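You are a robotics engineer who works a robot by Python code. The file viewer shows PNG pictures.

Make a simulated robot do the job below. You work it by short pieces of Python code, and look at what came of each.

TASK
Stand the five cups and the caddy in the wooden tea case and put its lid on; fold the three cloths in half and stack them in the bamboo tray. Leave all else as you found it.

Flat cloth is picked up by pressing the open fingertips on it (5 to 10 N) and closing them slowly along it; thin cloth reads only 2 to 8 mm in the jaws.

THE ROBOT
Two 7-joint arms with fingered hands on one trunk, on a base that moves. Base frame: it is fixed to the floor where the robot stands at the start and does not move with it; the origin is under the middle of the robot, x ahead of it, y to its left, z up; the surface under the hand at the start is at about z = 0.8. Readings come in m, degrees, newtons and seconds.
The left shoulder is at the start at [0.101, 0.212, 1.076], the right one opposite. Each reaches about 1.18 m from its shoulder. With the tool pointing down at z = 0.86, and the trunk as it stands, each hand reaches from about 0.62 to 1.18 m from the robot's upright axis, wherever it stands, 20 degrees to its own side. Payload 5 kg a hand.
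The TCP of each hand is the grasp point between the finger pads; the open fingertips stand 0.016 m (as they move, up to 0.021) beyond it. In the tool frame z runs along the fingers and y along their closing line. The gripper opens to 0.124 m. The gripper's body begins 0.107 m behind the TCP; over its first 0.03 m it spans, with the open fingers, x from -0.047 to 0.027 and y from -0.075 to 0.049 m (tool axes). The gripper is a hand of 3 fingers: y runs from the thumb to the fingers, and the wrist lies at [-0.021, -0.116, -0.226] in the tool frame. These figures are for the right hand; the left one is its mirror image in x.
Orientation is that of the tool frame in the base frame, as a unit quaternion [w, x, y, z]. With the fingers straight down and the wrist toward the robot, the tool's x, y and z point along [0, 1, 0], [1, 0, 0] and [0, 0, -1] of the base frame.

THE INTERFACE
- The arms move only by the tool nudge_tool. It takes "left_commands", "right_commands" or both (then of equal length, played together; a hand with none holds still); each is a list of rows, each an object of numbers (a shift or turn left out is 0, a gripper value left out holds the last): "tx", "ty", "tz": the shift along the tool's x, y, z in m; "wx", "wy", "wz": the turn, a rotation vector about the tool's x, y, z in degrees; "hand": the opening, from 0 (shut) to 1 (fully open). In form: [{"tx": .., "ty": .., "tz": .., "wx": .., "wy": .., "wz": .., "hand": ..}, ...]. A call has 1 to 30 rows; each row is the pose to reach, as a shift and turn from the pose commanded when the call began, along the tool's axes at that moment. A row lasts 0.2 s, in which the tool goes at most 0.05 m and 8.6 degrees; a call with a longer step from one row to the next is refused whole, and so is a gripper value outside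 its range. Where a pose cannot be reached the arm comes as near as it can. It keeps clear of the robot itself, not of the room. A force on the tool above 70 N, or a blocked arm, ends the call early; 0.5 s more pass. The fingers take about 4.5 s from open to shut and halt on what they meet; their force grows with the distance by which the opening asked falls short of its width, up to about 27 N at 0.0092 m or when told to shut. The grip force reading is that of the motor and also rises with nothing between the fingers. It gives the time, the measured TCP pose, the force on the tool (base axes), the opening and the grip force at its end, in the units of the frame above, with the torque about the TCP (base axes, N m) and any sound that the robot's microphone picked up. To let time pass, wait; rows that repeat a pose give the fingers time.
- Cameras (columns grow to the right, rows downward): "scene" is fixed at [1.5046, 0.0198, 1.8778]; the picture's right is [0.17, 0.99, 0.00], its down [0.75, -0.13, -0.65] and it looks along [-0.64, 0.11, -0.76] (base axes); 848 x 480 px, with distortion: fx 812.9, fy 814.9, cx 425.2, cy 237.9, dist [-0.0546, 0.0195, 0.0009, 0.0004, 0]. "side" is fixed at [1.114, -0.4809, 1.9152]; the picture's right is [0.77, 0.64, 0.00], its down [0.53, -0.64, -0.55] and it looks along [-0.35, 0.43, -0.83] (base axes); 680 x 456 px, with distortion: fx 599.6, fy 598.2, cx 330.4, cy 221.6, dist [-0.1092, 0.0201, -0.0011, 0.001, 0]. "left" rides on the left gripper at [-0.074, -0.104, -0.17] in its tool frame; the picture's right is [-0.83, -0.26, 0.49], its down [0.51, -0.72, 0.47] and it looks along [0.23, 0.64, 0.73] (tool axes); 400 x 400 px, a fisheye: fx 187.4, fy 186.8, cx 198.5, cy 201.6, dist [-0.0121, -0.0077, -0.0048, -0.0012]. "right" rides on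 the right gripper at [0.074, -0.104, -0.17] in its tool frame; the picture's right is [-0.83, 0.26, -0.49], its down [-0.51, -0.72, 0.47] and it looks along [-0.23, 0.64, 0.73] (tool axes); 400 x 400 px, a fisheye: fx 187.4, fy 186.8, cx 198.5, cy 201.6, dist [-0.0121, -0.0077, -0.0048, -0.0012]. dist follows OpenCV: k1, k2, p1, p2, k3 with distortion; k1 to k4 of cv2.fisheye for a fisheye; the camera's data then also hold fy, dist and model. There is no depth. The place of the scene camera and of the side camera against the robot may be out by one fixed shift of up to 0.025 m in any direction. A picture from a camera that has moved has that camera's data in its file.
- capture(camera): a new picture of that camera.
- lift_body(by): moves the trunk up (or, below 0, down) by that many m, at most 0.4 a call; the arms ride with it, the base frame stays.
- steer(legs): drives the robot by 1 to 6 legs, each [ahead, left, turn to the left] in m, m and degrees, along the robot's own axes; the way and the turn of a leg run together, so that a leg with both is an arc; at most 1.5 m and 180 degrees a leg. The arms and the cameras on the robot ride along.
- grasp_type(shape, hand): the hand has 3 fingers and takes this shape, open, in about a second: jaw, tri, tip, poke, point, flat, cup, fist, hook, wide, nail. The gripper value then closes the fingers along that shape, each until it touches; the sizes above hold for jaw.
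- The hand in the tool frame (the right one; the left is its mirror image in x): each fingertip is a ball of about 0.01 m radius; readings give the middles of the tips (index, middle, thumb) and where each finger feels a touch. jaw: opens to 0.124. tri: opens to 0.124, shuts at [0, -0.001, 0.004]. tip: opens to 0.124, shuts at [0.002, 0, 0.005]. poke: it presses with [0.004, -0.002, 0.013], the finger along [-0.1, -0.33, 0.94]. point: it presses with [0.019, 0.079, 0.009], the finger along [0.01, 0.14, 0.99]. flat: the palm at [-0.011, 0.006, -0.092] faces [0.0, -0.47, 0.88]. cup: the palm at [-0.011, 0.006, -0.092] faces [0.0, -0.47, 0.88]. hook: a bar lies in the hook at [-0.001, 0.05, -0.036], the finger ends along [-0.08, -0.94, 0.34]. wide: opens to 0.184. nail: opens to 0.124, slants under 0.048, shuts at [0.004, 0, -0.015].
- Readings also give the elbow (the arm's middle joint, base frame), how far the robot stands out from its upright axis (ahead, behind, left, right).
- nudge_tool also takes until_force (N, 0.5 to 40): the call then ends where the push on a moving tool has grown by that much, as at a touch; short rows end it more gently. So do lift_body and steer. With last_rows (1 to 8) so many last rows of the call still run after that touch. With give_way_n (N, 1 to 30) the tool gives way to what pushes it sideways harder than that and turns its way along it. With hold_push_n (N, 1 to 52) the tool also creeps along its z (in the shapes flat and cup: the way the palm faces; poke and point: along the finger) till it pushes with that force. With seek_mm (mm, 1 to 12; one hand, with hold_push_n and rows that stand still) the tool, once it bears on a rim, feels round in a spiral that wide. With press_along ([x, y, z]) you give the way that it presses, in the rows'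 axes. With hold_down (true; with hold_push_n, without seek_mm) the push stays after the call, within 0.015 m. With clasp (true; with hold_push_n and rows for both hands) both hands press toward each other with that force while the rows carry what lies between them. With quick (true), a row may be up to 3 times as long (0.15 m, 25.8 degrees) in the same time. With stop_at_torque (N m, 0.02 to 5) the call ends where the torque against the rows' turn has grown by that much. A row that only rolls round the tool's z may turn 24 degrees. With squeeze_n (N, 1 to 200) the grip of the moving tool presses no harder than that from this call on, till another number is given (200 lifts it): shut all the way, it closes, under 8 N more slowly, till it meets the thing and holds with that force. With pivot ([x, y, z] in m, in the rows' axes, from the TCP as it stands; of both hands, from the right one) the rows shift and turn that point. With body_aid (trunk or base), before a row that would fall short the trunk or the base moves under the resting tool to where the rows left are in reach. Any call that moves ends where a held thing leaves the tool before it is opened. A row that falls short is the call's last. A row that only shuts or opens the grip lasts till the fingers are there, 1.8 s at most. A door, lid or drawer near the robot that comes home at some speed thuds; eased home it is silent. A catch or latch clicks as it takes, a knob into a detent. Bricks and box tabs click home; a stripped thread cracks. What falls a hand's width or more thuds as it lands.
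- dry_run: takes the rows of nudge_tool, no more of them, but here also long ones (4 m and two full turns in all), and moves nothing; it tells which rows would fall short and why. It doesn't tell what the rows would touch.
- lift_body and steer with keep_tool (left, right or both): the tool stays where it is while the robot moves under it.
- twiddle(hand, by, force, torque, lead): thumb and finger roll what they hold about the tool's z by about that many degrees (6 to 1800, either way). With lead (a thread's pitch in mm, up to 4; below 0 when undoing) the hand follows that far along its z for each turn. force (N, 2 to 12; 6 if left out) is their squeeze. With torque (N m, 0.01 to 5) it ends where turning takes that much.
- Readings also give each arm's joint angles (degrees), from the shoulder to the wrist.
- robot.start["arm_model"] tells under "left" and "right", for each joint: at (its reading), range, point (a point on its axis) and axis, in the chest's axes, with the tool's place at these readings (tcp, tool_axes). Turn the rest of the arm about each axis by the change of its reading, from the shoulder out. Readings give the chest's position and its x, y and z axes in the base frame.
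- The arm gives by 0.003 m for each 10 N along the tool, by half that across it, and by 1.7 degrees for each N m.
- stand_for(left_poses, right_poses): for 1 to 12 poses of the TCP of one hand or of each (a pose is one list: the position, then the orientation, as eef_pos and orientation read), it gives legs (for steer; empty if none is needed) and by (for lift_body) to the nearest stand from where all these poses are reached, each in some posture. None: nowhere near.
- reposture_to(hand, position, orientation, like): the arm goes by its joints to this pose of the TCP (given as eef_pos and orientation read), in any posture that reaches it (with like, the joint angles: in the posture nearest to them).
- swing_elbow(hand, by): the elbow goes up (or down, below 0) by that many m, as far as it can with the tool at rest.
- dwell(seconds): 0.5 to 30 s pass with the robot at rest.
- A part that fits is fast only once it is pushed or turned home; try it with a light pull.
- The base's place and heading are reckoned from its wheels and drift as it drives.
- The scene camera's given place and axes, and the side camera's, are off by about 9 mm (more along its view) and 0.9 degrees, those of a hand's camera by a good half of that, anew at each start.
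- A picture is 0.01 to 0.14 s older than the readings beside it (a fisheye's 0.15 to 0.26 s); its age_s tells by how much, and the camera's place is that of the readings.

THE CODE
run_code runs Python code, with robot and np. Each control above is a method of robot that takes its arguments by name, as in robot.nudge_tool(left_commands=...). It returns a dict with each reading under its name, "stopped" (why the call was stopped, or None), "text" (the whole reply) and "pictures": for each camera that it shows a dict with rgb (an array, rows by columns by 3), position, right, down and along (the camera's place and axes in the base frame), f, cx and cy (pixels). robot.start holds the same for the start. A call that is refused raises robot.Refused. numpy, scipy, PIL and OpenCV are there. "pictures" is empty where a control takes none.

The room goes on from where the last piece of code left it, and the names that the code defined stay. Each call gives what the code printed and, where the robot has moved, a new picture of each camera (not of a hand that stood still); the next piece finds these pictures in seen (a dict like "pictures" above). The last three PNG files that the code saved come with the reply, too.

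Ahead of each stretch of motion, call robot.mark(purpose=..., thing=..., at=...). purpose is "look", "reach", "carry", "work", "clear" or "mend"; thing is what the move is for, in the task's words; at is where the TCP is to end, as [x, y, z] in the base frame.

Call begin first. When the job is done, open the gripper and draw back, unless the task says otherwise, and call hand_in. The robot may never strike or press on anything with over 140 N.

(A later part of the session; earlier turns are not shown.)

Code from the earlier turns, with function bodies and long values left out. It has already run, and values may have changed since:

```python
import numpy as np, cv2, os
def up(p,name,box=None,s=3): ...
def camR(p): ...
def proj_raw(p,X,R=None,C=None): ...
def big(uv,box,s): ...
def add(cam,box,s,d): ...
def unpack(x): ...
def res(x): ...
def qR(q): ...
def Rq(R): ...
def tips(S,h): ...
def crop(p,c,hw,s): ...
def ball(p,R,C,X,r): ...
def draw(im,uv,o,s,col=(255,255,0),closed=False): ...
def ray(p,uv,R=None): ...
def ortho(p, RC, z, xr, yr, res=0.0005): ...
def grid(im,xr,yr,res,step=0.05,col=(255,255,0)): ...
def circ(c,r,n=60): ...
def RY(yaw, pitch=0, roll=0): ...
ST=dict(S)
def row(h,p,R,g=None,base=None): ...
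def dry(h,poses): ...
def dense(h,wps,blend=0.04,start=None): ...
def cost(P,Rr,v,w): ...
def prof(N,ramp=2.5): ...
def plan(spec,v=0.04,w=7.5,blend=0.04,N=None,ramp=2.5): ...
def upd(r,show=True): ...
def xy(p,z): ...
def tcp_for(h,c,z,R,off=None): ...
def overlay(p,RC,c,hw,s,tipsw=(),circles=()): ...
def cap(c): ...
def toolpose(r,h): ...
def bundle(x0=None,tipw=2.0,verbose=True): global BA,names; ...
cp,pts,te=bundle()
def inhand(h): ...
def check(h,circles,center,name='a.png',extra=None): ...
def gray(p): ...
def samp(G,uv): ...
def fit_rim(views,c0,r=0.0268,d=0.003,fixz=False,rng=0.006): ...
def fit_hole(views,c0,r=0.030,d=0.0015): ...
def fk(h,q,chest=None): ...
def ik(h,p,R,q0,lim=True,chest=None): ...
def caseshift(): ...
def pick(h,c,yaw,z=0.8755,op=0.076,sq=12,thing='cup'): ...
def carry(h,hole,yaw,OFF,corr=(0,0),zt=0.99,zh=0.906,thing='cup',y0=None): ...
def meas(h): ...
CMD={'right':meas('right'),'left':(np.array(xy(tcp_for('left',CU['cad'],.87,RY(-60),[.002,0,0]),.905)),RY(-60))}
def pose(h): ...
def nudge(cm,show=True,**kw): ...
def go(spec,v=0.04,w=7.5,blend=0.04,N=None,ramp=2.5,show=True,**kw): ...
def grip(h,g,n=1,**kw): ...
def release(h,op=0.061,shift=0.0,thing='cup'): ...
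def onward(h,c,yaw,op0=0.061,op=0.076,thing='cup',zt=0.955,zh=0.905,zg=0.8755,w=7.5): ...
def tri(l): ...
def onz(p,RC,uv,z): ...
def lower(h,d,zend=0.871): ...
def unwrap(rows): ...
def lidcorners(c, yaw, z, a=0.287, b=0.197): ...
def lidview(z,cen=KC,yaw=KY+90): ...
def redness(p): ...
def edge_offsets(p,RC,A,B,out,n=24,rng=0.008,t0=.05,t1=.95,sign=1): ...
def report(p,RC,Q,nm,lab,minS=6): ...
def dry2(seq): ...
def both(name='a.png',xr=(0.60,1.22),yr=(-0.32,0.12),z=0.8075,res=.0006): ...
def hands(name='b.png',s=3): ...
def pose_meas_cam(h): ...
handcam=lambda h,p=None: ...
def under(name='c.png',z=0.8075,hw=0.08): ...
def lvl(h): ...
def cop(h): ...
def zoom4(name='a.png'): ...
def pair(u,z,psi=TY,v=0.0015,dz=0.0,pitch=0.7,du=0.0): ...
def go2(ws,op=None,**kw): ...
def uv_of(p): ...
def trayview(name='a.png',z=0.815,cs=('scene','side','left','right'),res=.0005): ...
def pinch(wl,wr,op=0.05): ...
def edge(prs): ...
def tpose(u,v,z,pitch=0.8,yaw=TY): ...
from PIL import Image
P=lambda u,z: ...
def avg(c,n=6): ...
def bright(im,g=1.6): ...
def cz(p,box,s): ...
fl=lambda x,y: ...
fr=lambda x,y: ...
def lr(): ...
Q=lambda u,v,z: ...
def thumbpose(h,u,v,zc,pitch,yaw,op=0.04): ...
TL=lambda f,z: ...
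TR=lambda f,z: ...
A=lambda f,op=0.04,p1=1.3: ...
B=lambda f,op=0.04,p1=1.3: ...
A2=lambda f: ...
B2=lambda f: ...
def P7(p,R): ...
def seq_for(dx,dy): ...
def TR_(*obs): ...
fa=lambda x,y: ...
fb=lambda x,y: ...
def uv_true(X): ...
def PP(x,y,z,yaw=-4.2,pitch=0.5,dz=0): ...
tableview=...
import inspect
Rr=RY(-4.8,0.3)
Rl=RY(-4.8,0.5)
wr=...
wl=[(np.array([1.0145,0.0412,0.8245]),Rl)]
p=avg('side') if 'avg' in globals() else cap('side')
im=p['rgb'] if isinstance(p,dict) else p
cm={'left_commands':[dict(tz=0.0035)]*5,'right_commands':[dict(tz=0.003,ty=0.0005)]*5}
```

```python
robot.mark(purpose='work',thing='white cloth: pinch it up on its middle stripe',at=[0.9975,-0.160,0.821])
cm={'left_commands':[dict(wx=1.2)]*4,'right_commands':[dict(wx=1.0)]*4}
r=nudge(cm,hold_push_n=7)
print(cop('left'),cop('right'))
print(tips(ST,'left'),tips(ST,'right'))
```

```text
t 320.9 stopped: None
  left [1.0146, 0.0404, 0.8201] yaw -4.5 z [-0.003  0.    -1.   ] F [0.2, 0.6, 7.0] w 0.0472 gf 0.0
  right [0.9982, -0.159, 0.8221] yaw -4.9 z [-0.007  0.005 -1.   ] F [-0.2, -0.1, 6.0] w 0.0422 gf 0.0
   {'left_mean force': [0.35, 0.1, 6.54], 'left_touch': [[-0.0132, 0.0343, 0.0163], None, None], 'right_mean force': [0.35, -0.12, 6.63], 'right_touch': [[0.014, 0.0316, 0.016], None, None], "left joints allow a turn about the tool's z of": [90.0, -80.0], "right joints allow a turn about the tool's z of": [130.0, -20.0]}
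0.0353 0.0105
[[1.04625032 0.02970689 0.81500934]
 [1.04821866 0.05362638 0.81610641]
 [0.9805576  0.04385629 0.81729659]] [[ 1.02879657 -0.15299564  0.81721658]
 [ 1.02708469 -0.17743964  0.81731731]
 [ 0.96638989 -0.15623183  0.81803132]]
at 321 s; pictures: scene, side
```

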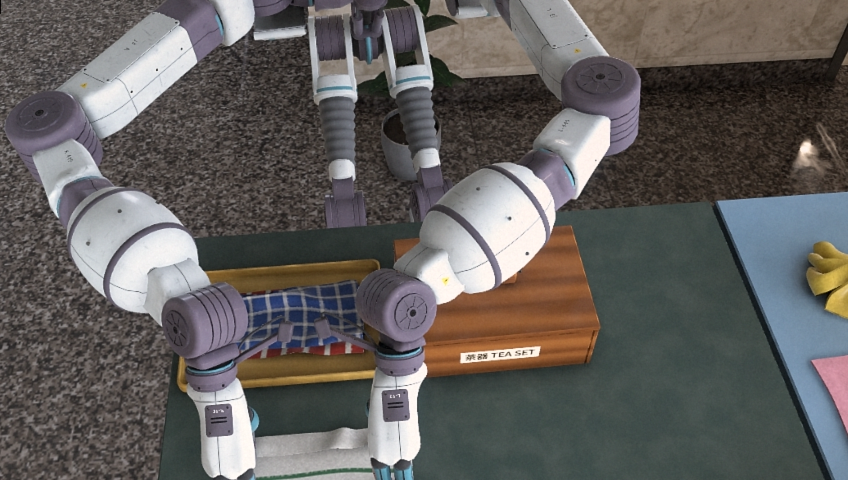

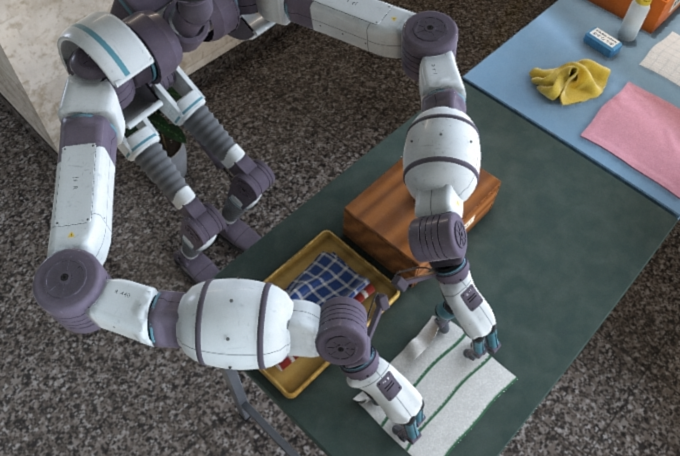

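```python
cm={h+'_commands':[dict(wx=w)]*2+[dict(wx=w,hand=0.0)]*10 for h,w in(('left',-0.78),('right',-0.7))}
r=nudge(cm,hold_push_n=7)
print(cop('left'),cop('right'))
print(tips(ST,'left'),tips(ST,'right'))
zoom4('a.png'); tableview('tv.png',xr=(0.84,1.18))
```

```text
t 325.8 stopped: None
  left [1.0134, 0.0404, 0.8192] yaw -4.5 z [ 0.007 -0.002 -1.   ] F [-1.3, -0.4, 7.5] w 0.0043 gf 27.2
  right [0.9967, -0.1595, 0.8215] yaw -4.9 z [-0.001  0.004 -1.   ] F [-3.0, 1.6, 5.9] w 0.0 gf 27.3
   {'left_mean force': [-0.44, 0.0, 6.76], 'right_mean force': [-0.04, 0.28, 7.03], "left joints allow a turn about the tool's z of": [90.0, -80.0], "right joints allow a turn about the tool's z of": [140.0, -20.0]}
0.0039 -0.0127
[[1.0275377  0.03096804 0.81531495]
 [1.00781504 0.05487686 0.81823638]
 [1.00920442 0.03801856 0.8188746 ]] [[ 1.00095128 -0.14970788  0.81623682]
 [ 0.99860101 -0.17460988  0.81903267]
 [ 0.99095761 -0.16199979  0.81799628]]
at 326 s; pictures: scene, right, left, side, a.png, tv.png
```

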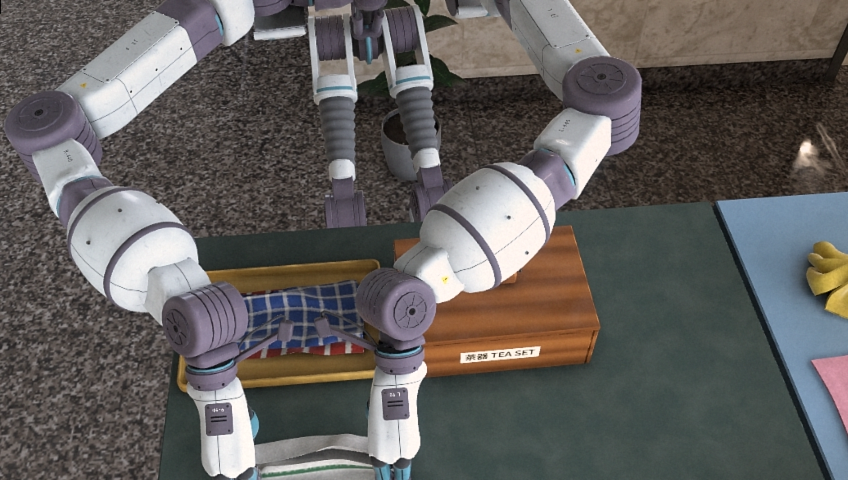

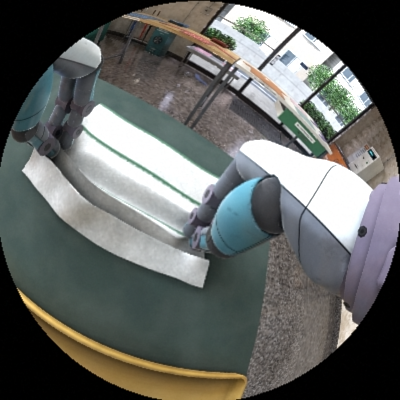

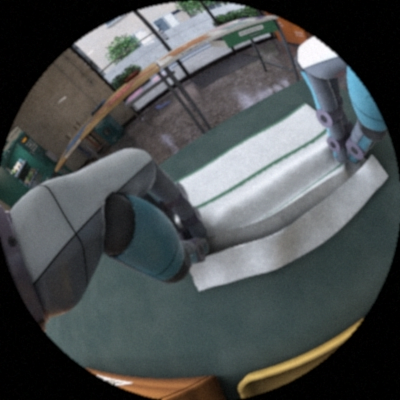

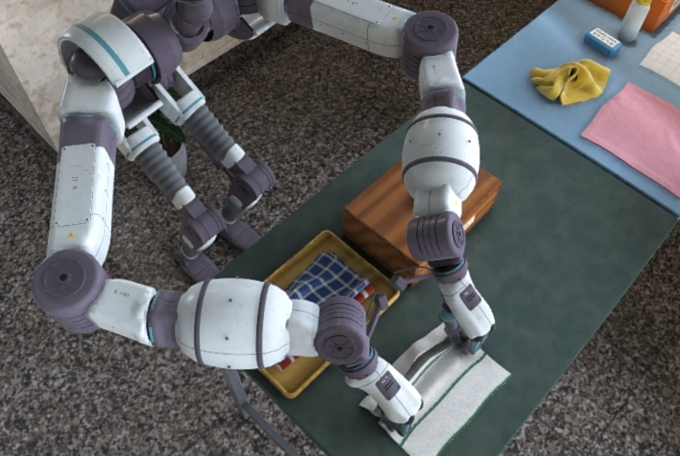

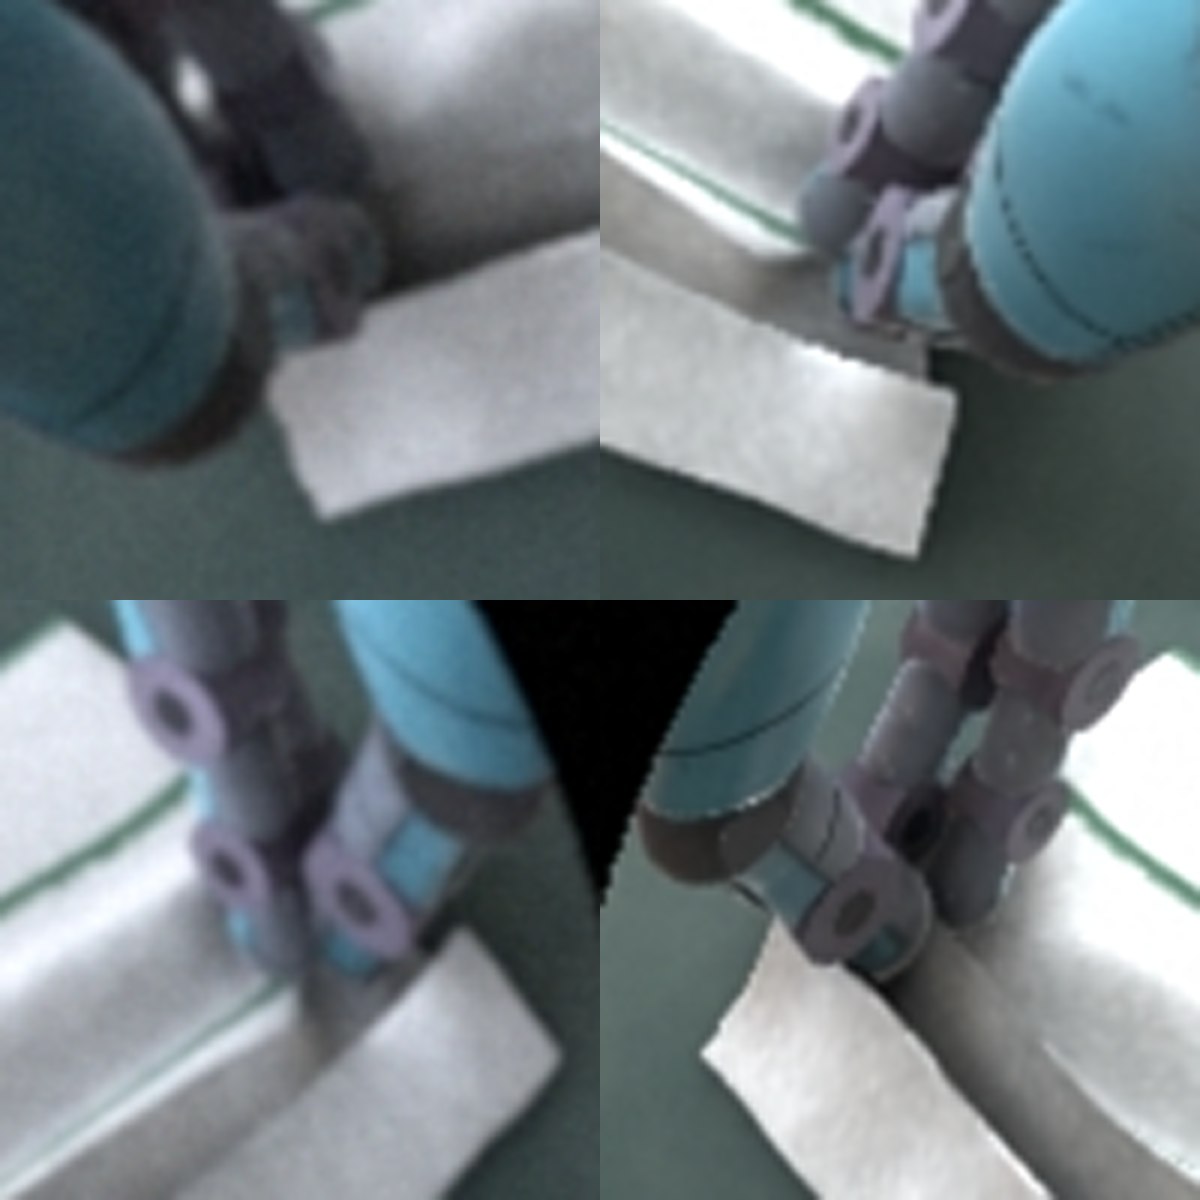

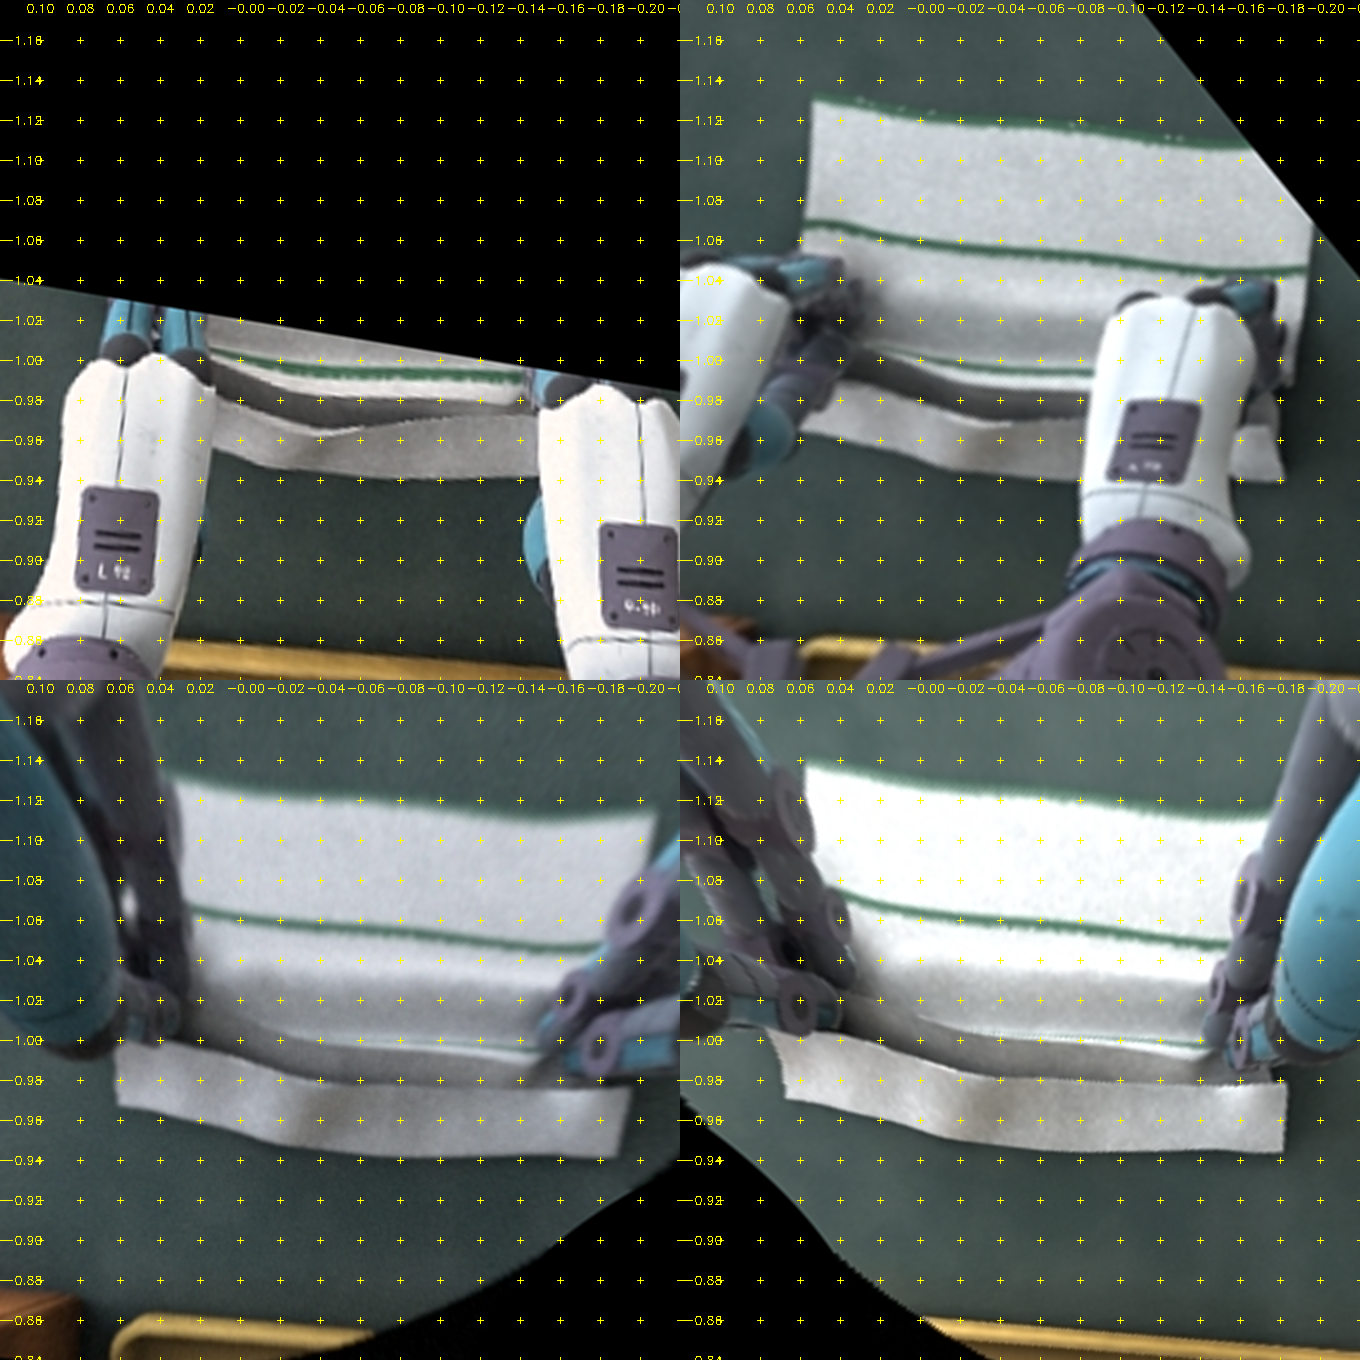

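```python
for h in('left','right'): CMD[h]=meas(h)
pl,pr=meas('left')[0],meas('right')[0]
D=float(np.linalg.norm((pl-pr)[:2])); print(D)
robot.mark(purpose='carry',thing='white cloth: lift it by its middle',at=[0.9967,-0.1595,0.87])
cm={h+'_commands':[dict(tz=-z) for z in(0.004,0.010,0.02,0.032,0.044,0.052)] for h in('left','right')}
r=nudge(cm)
zoom4('a.png'); lr()
```

```text
0.20059636088423938
t 327.1 stopped: stopped in row 5 (right hand): the held thing left the tool; the commanded pose is now the measured one
  left [1.0146, 0.0414, 0.8469] yaw -4.5 z [ 0.003  0.003 -1.   ] F [-0.1, -0.1, -0.3] w 0.004 gf 26.7
  right [0.9979, -0.1597, 0.8509] yaw -4.9 z [-0.001  0.004 -1.   ] F [-0.3, 0.2, 0.5] w 0.0 gf 27.7
   {"left joints allow a turn about the tool's z of": [90.0, -80.0], "right joints allow a turn about the tool's z of": [140.0, -20.0], 'stopped in row 5 (right hand)': 'the held thing left the tool; the commanded pose is now the measured one'}
at 328 s; pictures: scene, right, left, side, a.png, l.png, r.png
```

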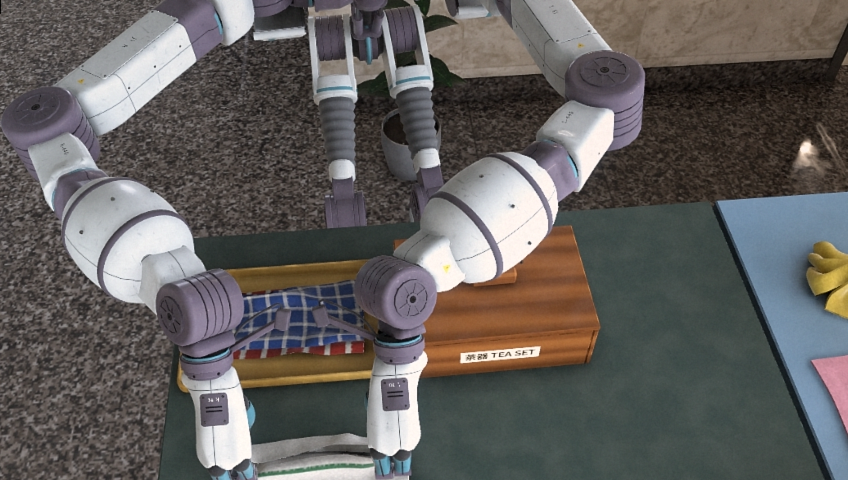

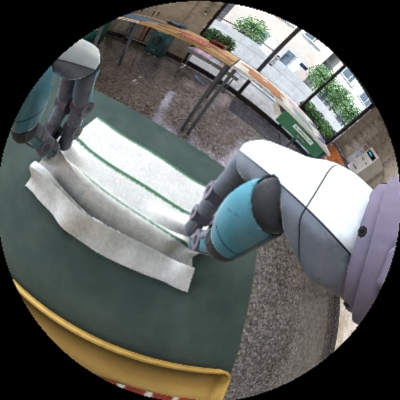

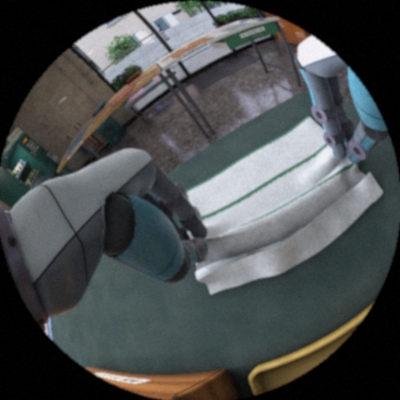

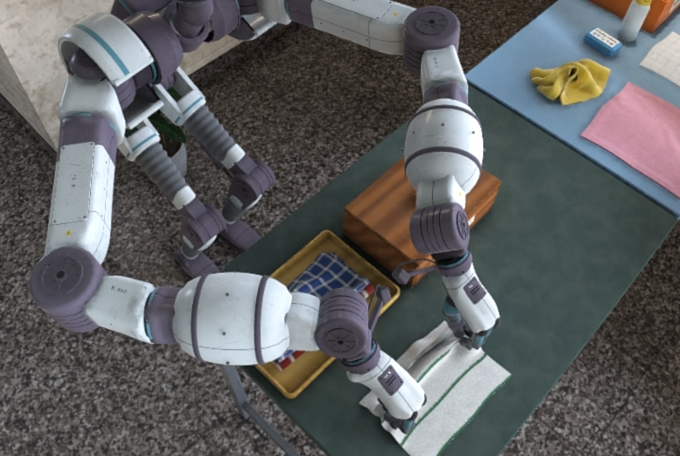

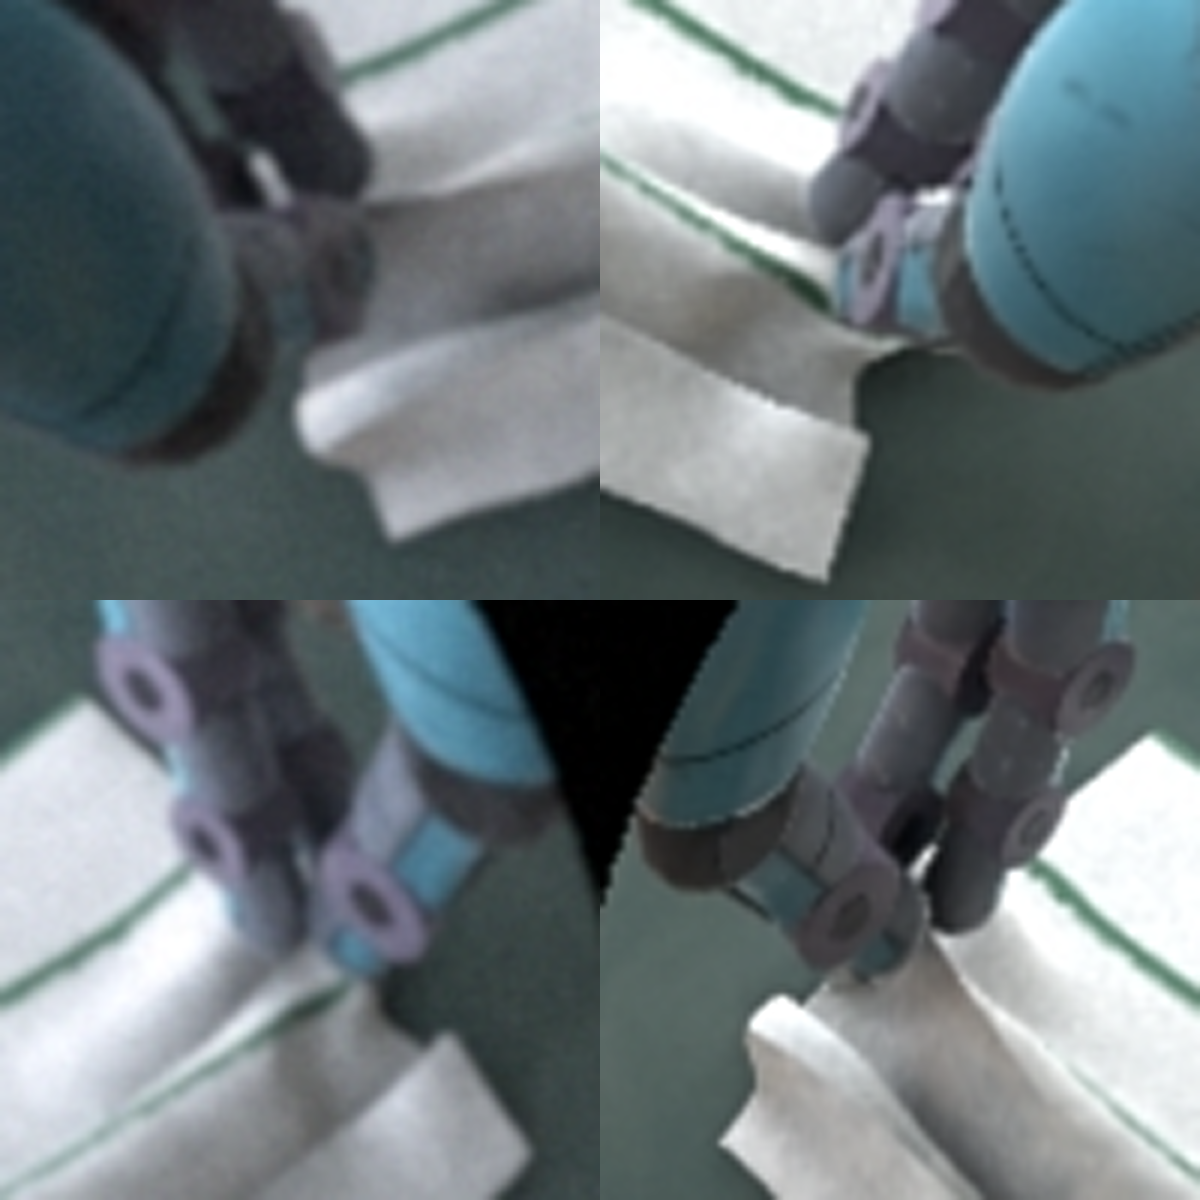

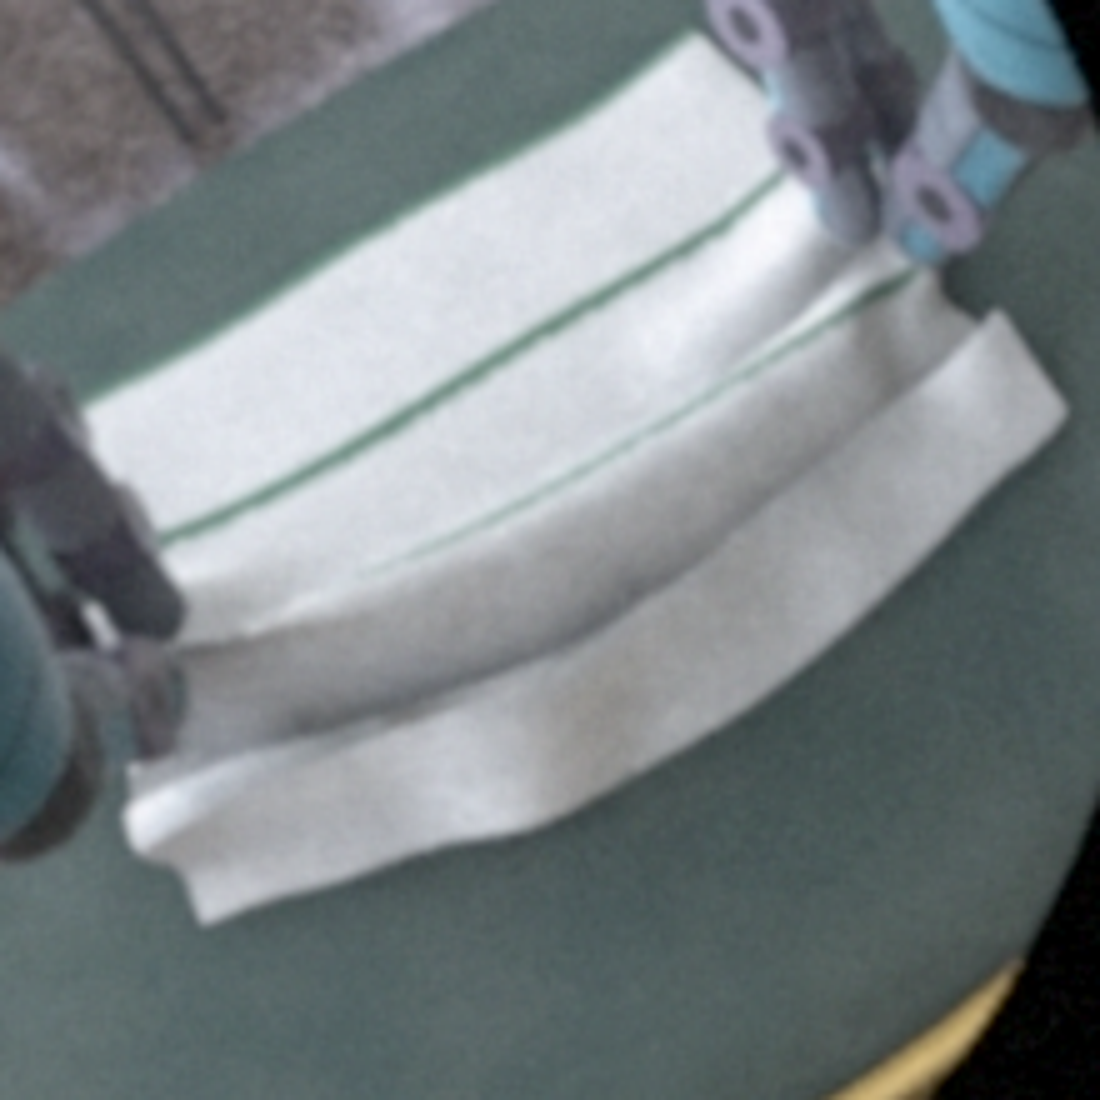

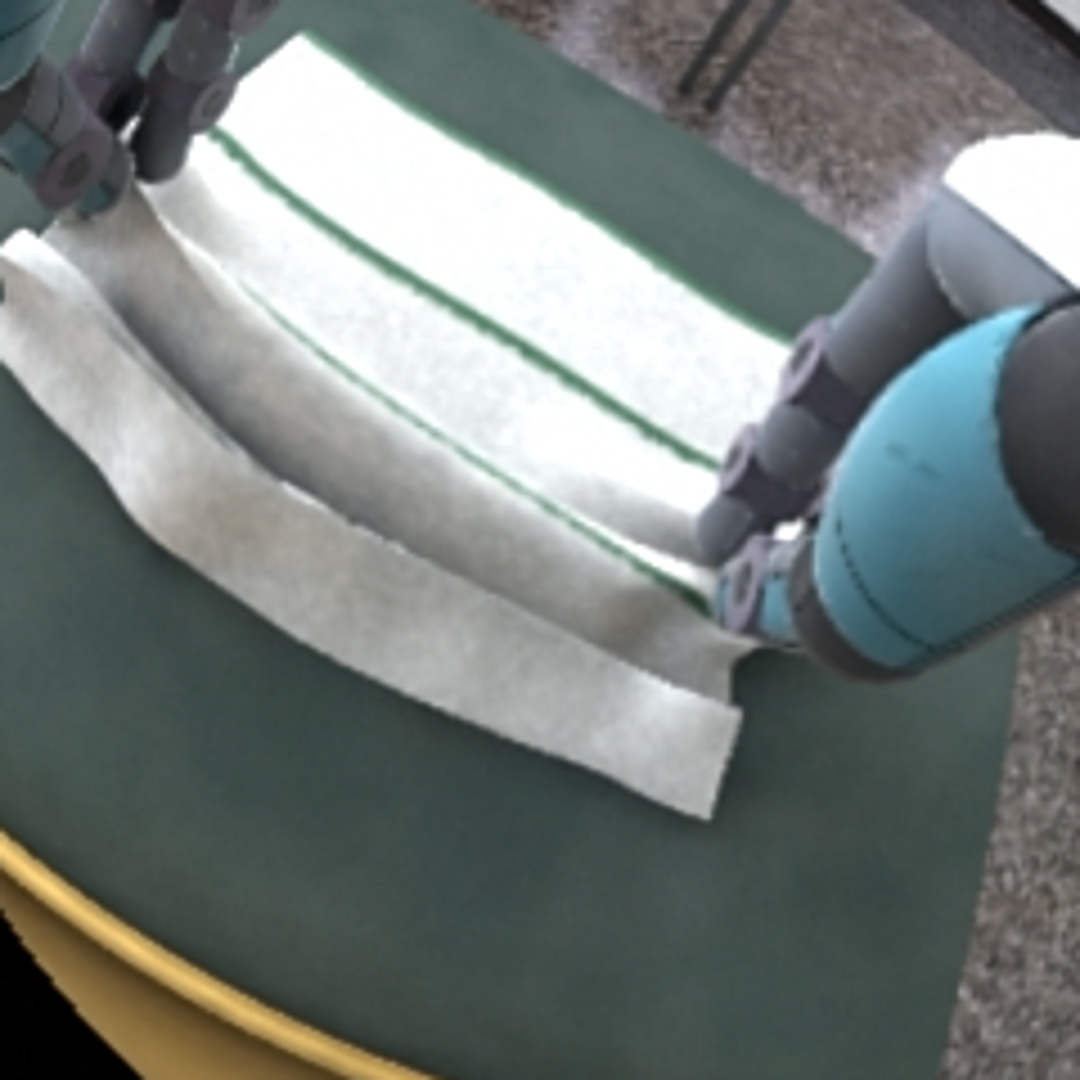

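```python
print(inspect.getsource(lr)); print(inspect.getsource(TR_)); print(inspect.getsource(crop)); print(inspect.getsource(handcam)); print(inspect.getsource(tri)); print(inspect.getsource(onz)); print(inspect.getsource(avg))
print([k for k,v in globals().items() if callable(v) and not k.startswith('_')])
print(tips(ST,'left'),tips(ST,'right'))
```

```text
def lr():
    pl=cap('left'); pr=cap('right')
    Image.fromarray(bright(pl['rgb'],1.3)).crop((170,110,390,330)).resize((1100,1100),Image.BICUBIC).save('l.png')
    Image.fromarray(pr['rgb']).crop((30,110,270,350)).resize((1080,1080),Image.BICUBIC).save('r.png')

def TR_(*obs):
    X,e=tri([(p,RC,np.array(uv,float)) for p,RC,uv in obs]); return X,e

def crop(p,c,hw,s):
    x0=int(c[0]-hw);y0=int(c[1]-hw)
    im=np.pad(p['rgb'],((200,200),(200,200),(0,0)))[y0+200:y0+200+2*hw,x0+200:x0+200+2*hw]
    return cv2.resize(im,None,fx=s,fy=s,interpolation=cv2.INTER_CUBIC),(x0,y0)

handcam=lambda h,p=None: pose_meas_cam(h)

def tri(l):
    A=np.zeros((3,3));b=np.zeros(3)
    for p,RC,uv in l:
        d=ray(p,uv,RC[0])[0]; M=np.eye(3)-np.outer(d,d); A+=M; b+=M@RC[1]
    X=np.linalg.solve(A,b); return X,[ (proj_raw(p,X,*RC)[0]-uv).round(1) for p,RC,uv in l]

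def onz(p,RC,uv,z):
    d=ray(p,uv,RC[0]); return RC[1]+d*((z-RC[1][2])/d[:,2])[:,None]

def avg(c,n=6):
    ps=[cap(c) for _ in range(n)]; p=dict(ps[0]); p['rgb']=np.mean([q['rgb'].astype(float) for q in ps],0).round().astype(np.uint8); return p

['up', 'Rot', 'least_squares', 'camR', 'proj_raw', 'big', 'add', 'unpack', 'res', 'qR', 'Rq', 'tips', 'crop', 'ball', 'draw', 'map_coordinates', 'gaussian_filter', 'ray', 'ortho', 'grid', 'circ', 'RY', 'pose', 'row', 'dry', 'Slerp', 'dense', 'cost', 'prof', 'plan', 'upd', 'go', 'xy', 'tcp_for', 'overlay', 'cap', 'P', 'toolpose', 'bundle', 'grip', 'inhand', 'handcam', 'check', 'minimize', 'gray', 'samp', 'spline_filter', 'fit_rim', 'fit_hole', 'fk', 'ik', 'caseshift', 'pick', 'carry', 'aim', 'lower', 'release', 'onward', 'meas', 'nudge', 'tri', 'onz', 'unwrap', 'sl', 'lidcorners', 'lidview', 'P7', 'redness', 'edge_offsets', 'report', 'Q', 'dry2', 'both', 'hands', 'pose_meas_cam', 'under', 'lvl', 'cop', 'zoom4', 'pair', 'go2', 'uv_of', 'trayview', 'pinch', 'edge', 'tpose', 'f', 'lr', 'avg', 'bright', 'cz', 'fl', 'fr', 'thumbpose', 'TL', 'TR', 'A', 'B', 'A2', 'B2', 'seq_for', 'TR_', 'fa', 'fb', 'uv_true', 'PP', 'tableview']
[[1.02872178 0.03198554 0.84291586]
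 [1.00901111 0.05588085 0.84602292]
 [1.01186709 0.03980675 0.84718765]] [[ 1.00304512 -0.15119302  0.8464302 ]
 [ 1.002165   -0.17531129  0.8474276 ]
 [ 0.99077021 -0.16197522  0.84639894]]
at 328 s; pictures: none, as the robot has not moved
```

```python
L=handcam('left'); Rr_=handcam('right'); Sc=(avg('scene'),cp['scene']); Sd=(avg('side'),cp['side'])
def l2(uv): return (170+(uv[0]+.5)/5-.5,110+(uv[1]+.5)/5-.5)
def r2(uv): return (30+(uv[0]+.5)/4.5-.5,110+(uv[1]+.5)/4.5-.5)
# stripe polyline in right image
rp=np.array([(250,292),(300,337),(350,376),(400,410),(450,443),(500,475),(550,506),(600,537),(650,568),(680,586),(705,604)],float)
lp=np.array([(420,555),(500,520),(600,468),(700,410),(780,357),(830,322),(870,297),(900,281)],float)
t=np.linspace(0,len(rp)-1,300); rpd=np.c_[np.interp(t,range(len(rp)),rp[:,0]),np.interp(t,range(len(rp)),rp[:,1])]
# scene view crop
Image.fromarray(Sc[0]['rgb'][400:480,190:430]).resize((1440,480),Image.BICUBIC).save('a.png')
Image.fromarray(Sd[0]['rgb'][310:456,340:520]).resize((1260,1022),Image.BICUBIC).save('b.png')
for q in lp:
    best=None
    for s in rpd:
        X,e=TR_((*L,l2(q)),(*Rr_,r2(s))); c=np.abs(e).sum()
        if best is None or c<best[0]: best=(c,X,s)
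    print(q,np.round(best[1],4),best[0],best[2].round())
print('corner near right',TR_((*L,l2((1068,410))),(*Rr_,r2((710,820)))))
print('crest right',TR_((*L,l2((1002,312))),(*Rr_,r2((742,710)))))
```

```text
[420. 555.] [ 1.0601 -0.0257  0.7334] 1.1 [349. 375.]
[500. 520.] [ 1.0047 -0.0438  0.8328] 2.8 [345. 372.]
[600. 468.] [ 0.9731 -0.0542  0.8904] 3.5 [340. 368.]
[700. 410.] [ 0.9578 -0.0612  0.9181] 3.4000000000000004 [347. 374.]
[780. 357.] [ 1.1039 -0.243   0.5902] 2.2 [705. 604.]
[830. 322.] [ 1.0256 -0.1786  0.7586] 1.4 [702. 602.]
[870. 297.] [ 0.9409 -0.0676  0.9495] 1.6 [349. 375.]
[900. 281.] [ 0.9385 -0.068   0.9537] 2.4000000000000004 [345. 372.]
corner near right (array([ 0.93748185, -0.1703067 ,  0.82658982]), [array([-0.2, -0.3]), array([-0.2,  0.3])])
crest right (array([ 0.96294455, -0.16496128,  0.8413425 ]), [array([-0.4, -0.9]), array([-0.5,  0.8])])
at 328 s; pictures: a.png, b.png
```

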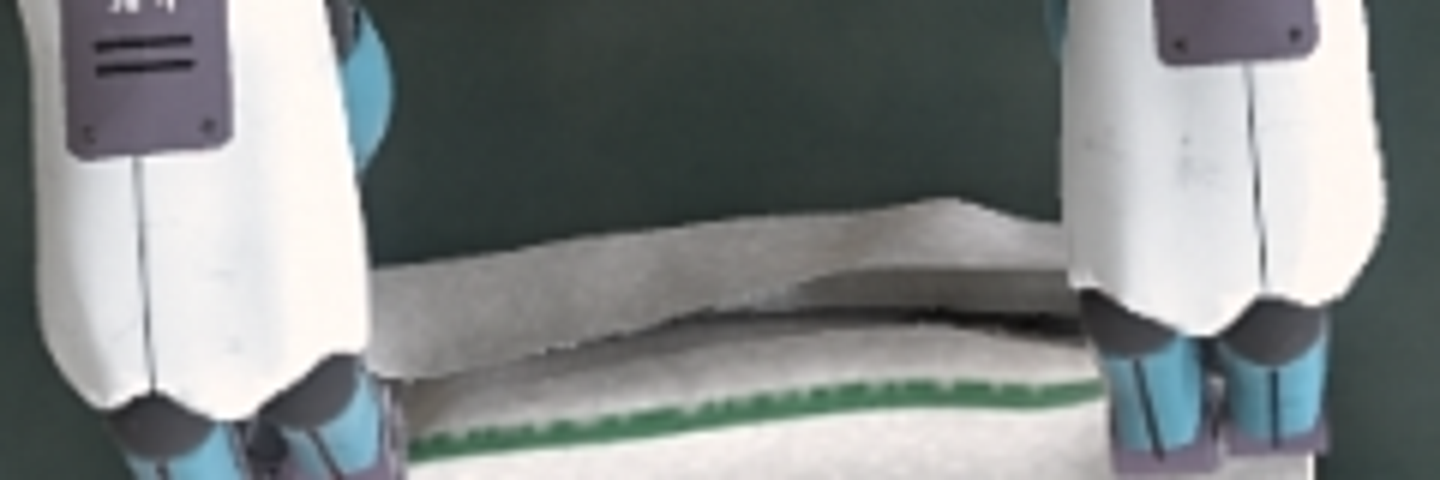

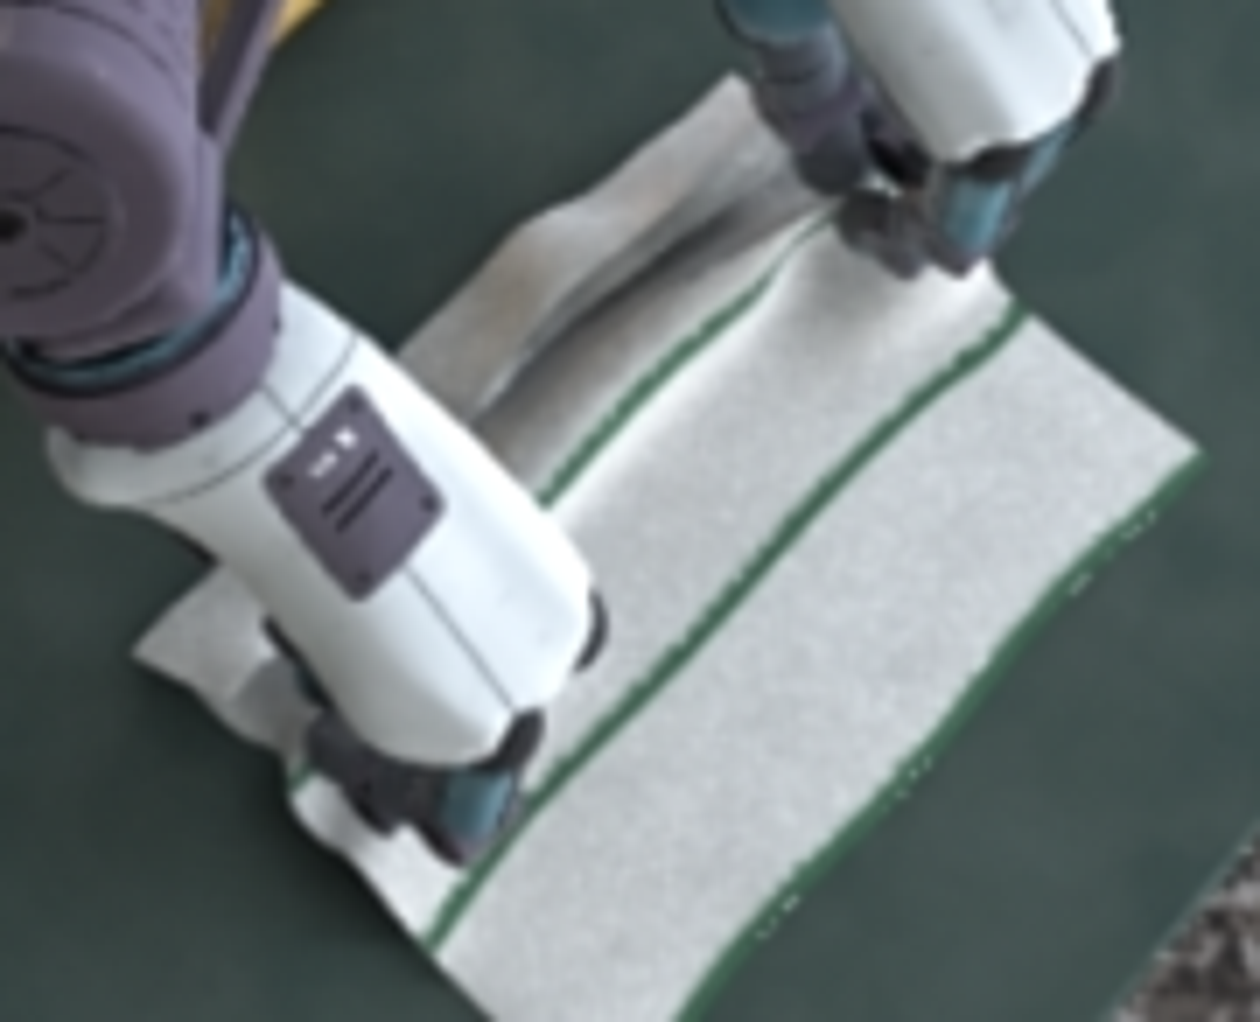

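```python
sp=np.array([(415,450),(550,435),(700,414),(800,399),(900,391),(1000,394),(1050,394),(1100,388)],float)
t=np.linspace(0,len(sp)-1,400); spd=np.c_[np.interp(t,range(len(sp)),sp[:,0]),np.interp(t,range(len(sp)),sp[:,1])]
s2=lambda uv:(190+(uv[0]+.5)/6-.5,400+(uv[1]+.5)/6-.5)
for name,C,pts,f2 in(('L',L,lp,l2),('R',Rr_,rp,r2)):
  for q in pts:
    best=None
    for s in spd:
        X,e=TR_((*C,f2(q)),(*Sc,s2(s))); c=np.abs(e).sum()
        if best is None or c<best[0]: best=(c,X,s)
    print(name,q,np.round(best[1],4),round(best[0],1),best[2].round())
tableview('tv.png',xr=(0.84,1.18))
```

```text
L [420. 555.] [ 1.0064 -0.0252  0.8348] 0.2 [916. 391.]
L [500. 520.] [ 1.0035 -0.0435  0.8326] 0.0 [837. 396.]
L [600. 468.] [ 1.0012 -0.0685  0.8293] 0.0 [730. 410.]
L [700. 410.] [ 0.9992 -0.0965  0.8259] 0.0 [611. 427.]
L [780. 357.] [ 0.9976 -0.1217  0.8241] 0.0 [503. 440.]
L [830. 322.] [ 0.9964 -0.1392  0.8232] 0.0 [427. 449.]
L [870. 297.] [ 0.9946 -0.1458  0.8263] 9.6 [415. 450.]
L [900. 281.] [ 0.9929 -0.1489  0.8295] 18.4 [415. 450.]
R [250. 292.] [ 1.0106 -0.0113  0.8378] 0.0 [977. 393.]
R [300. 337.] [ 1.0066 -0.0296  0.8369] 0.0 [896. 391.]
R [350. 376.] [ 1.0045 -0.0458  0.8351] 0.0 [826. 397.]
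R [400. 410.] [ 1.0032 -0.0612  0.8337] 0.0 [760. 405.]
R [450. 443.] [ 1.0023 -0.0763  0.8319] 0.2 [695. 415.]
R [500. 475.] [ 1.0013 -0.0912  0.8302] 0.0 [632. 424.]
R [550. 506.] [ 1.0003 -0.1064  0.8286] 0.2 [566. 433.]
R [600. 537.] [ 0.9991 -0.1217  0.8272] 0.0 [500. 441.]
R [650. 568.] [ 0.9976 -0.1374  0.8256] 0.2 [434. 448.]
R [680. 586.] [ 0.9966 -0.1443  0.8255] 5.0 [415. 450.]
R [705. 604.] [ 0.9951 -0.1482  0.8256] 13.2 [415. 450.]
at 328 s; pictures: tv.png
```

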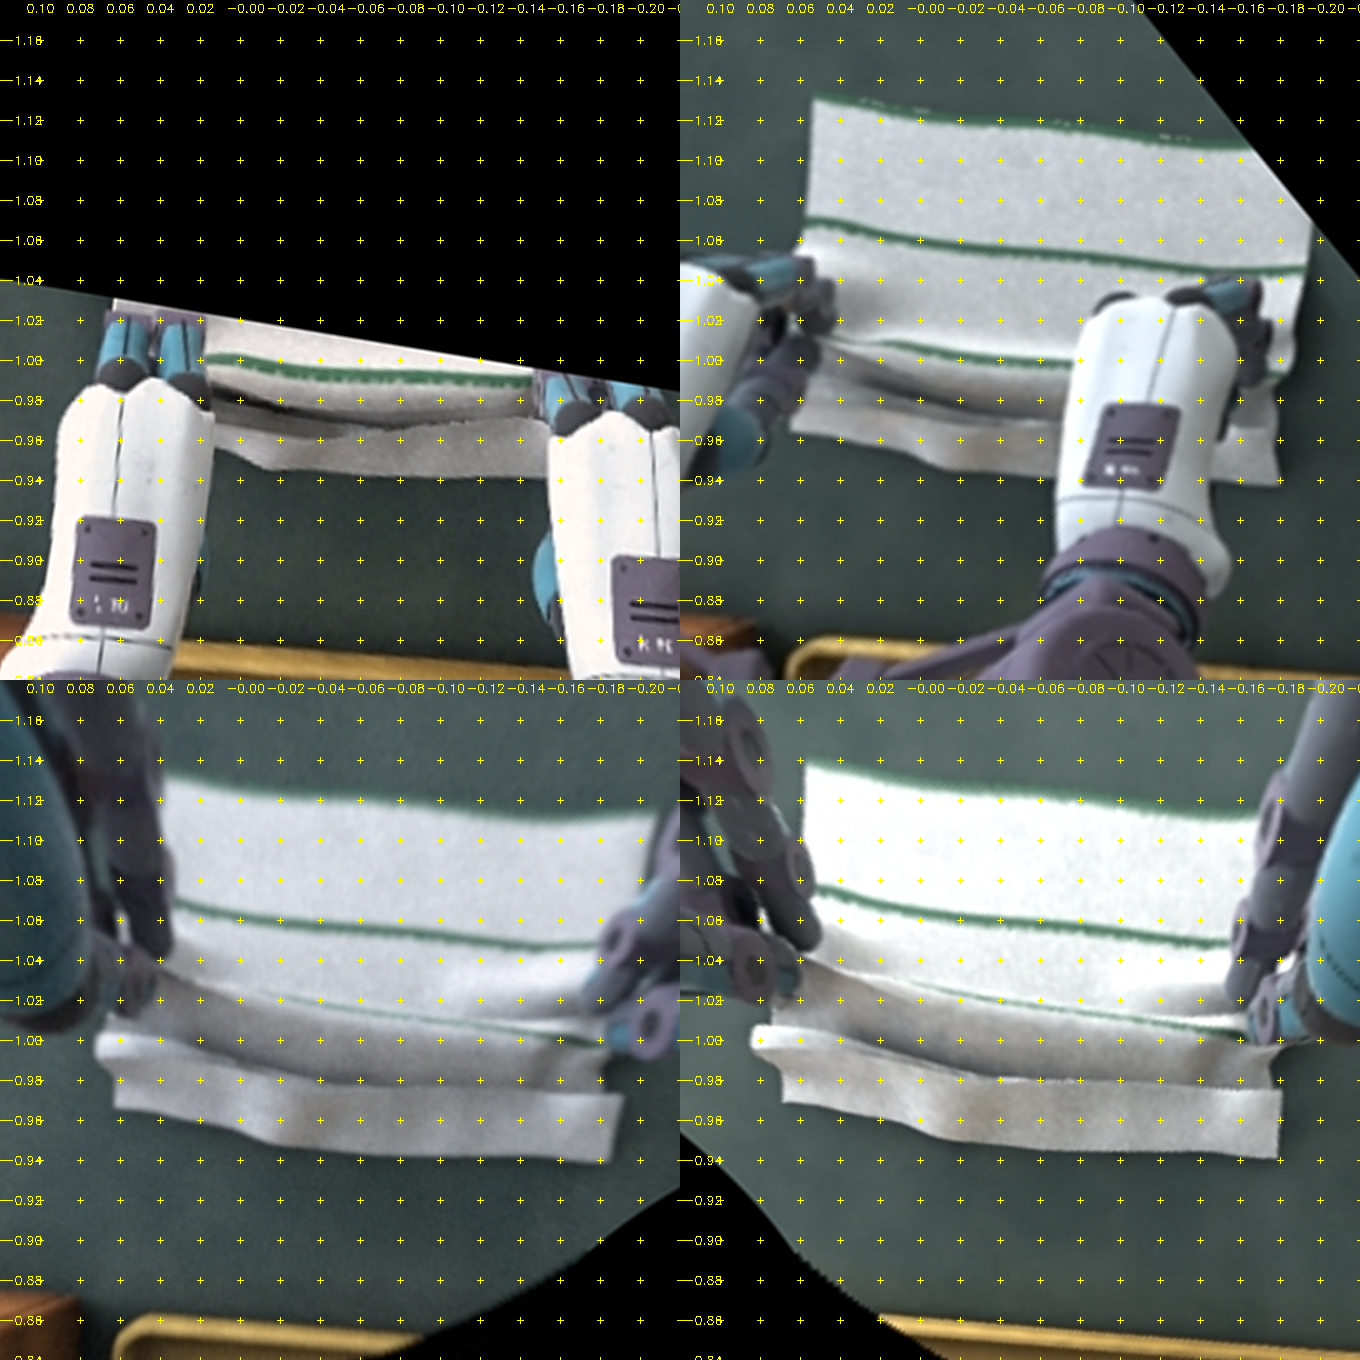

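```python
robot.mark(purpose='mend',thing='white cloth: pinch the ridge again with the right hand',at=[0.997,-0.159,0.821])
R=RY(-4.8,0.4)
pts=[(0.9985,0.851),(0.9995,0.850),(1.0005,0.847),(1.001,0.842),(1.001,0.836),(1.001,0.830),(0.999,0.826),(0.9972,0.8235)]
rows=[row('right',(x,-0.1585,z),R,0.036/0.124) for x,z in pts]
r=nudge({'right_commands':rows})
r=nudge({'right_commands':[dict(tz=0.0015)]*4},hold_push_n=7)
print(cop('right'),tips(ST,'right'))
zoom4('a.png'); lr()
```

```text
t 330.2 stopped: None
  left [1.0146, 0.0414, 0.8469] yaw -4.5 z [ 0.004  0.001 -1.   ] F [0.1, 0.0, -0.2] w 0.004 gf 27.5
  right [0.9972, -0.1578, 0.8236] yaw -4.9 z [ 0.009  0.002 -1.   ] F [0.4, 0.3, 1.6] w 0.0373 gf 0.1
   {"right joints allow a turn about the tool's z of": [50.0, -20.0]}
t 331.2 stopped: None
  left [1.0143, 0.0415, 0.8471] yaw -4.5 z [ 0.004  0.001 -1.   ] F [0.2, -0.1, -0.1] w 0.004 gf 27.0
  right [0.9972, -0.1587, 0.8231] yaw -5.0 z [ 0.004  0.004 -1.   ] F [0.9, 0.3, 6.6] w 0.037 gf 0.1
   {'left_mean force': [0.13, 0.01, -0.15], 'right_mean force': [0.52, 0.37, 6.32], "right joints allow a turn about the tool's z of": [50.0, -20.0]}
-0.0308 [[ 1.02554836 -0.15274309  0.81894959]
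 [ 1.02263454 -0.17677596  0.81793922]
 [ 0.96905884 -0.15580744  0.81968708]]
at 331 s; pictures: scene, right, side, a.png, l.png, r.png
```

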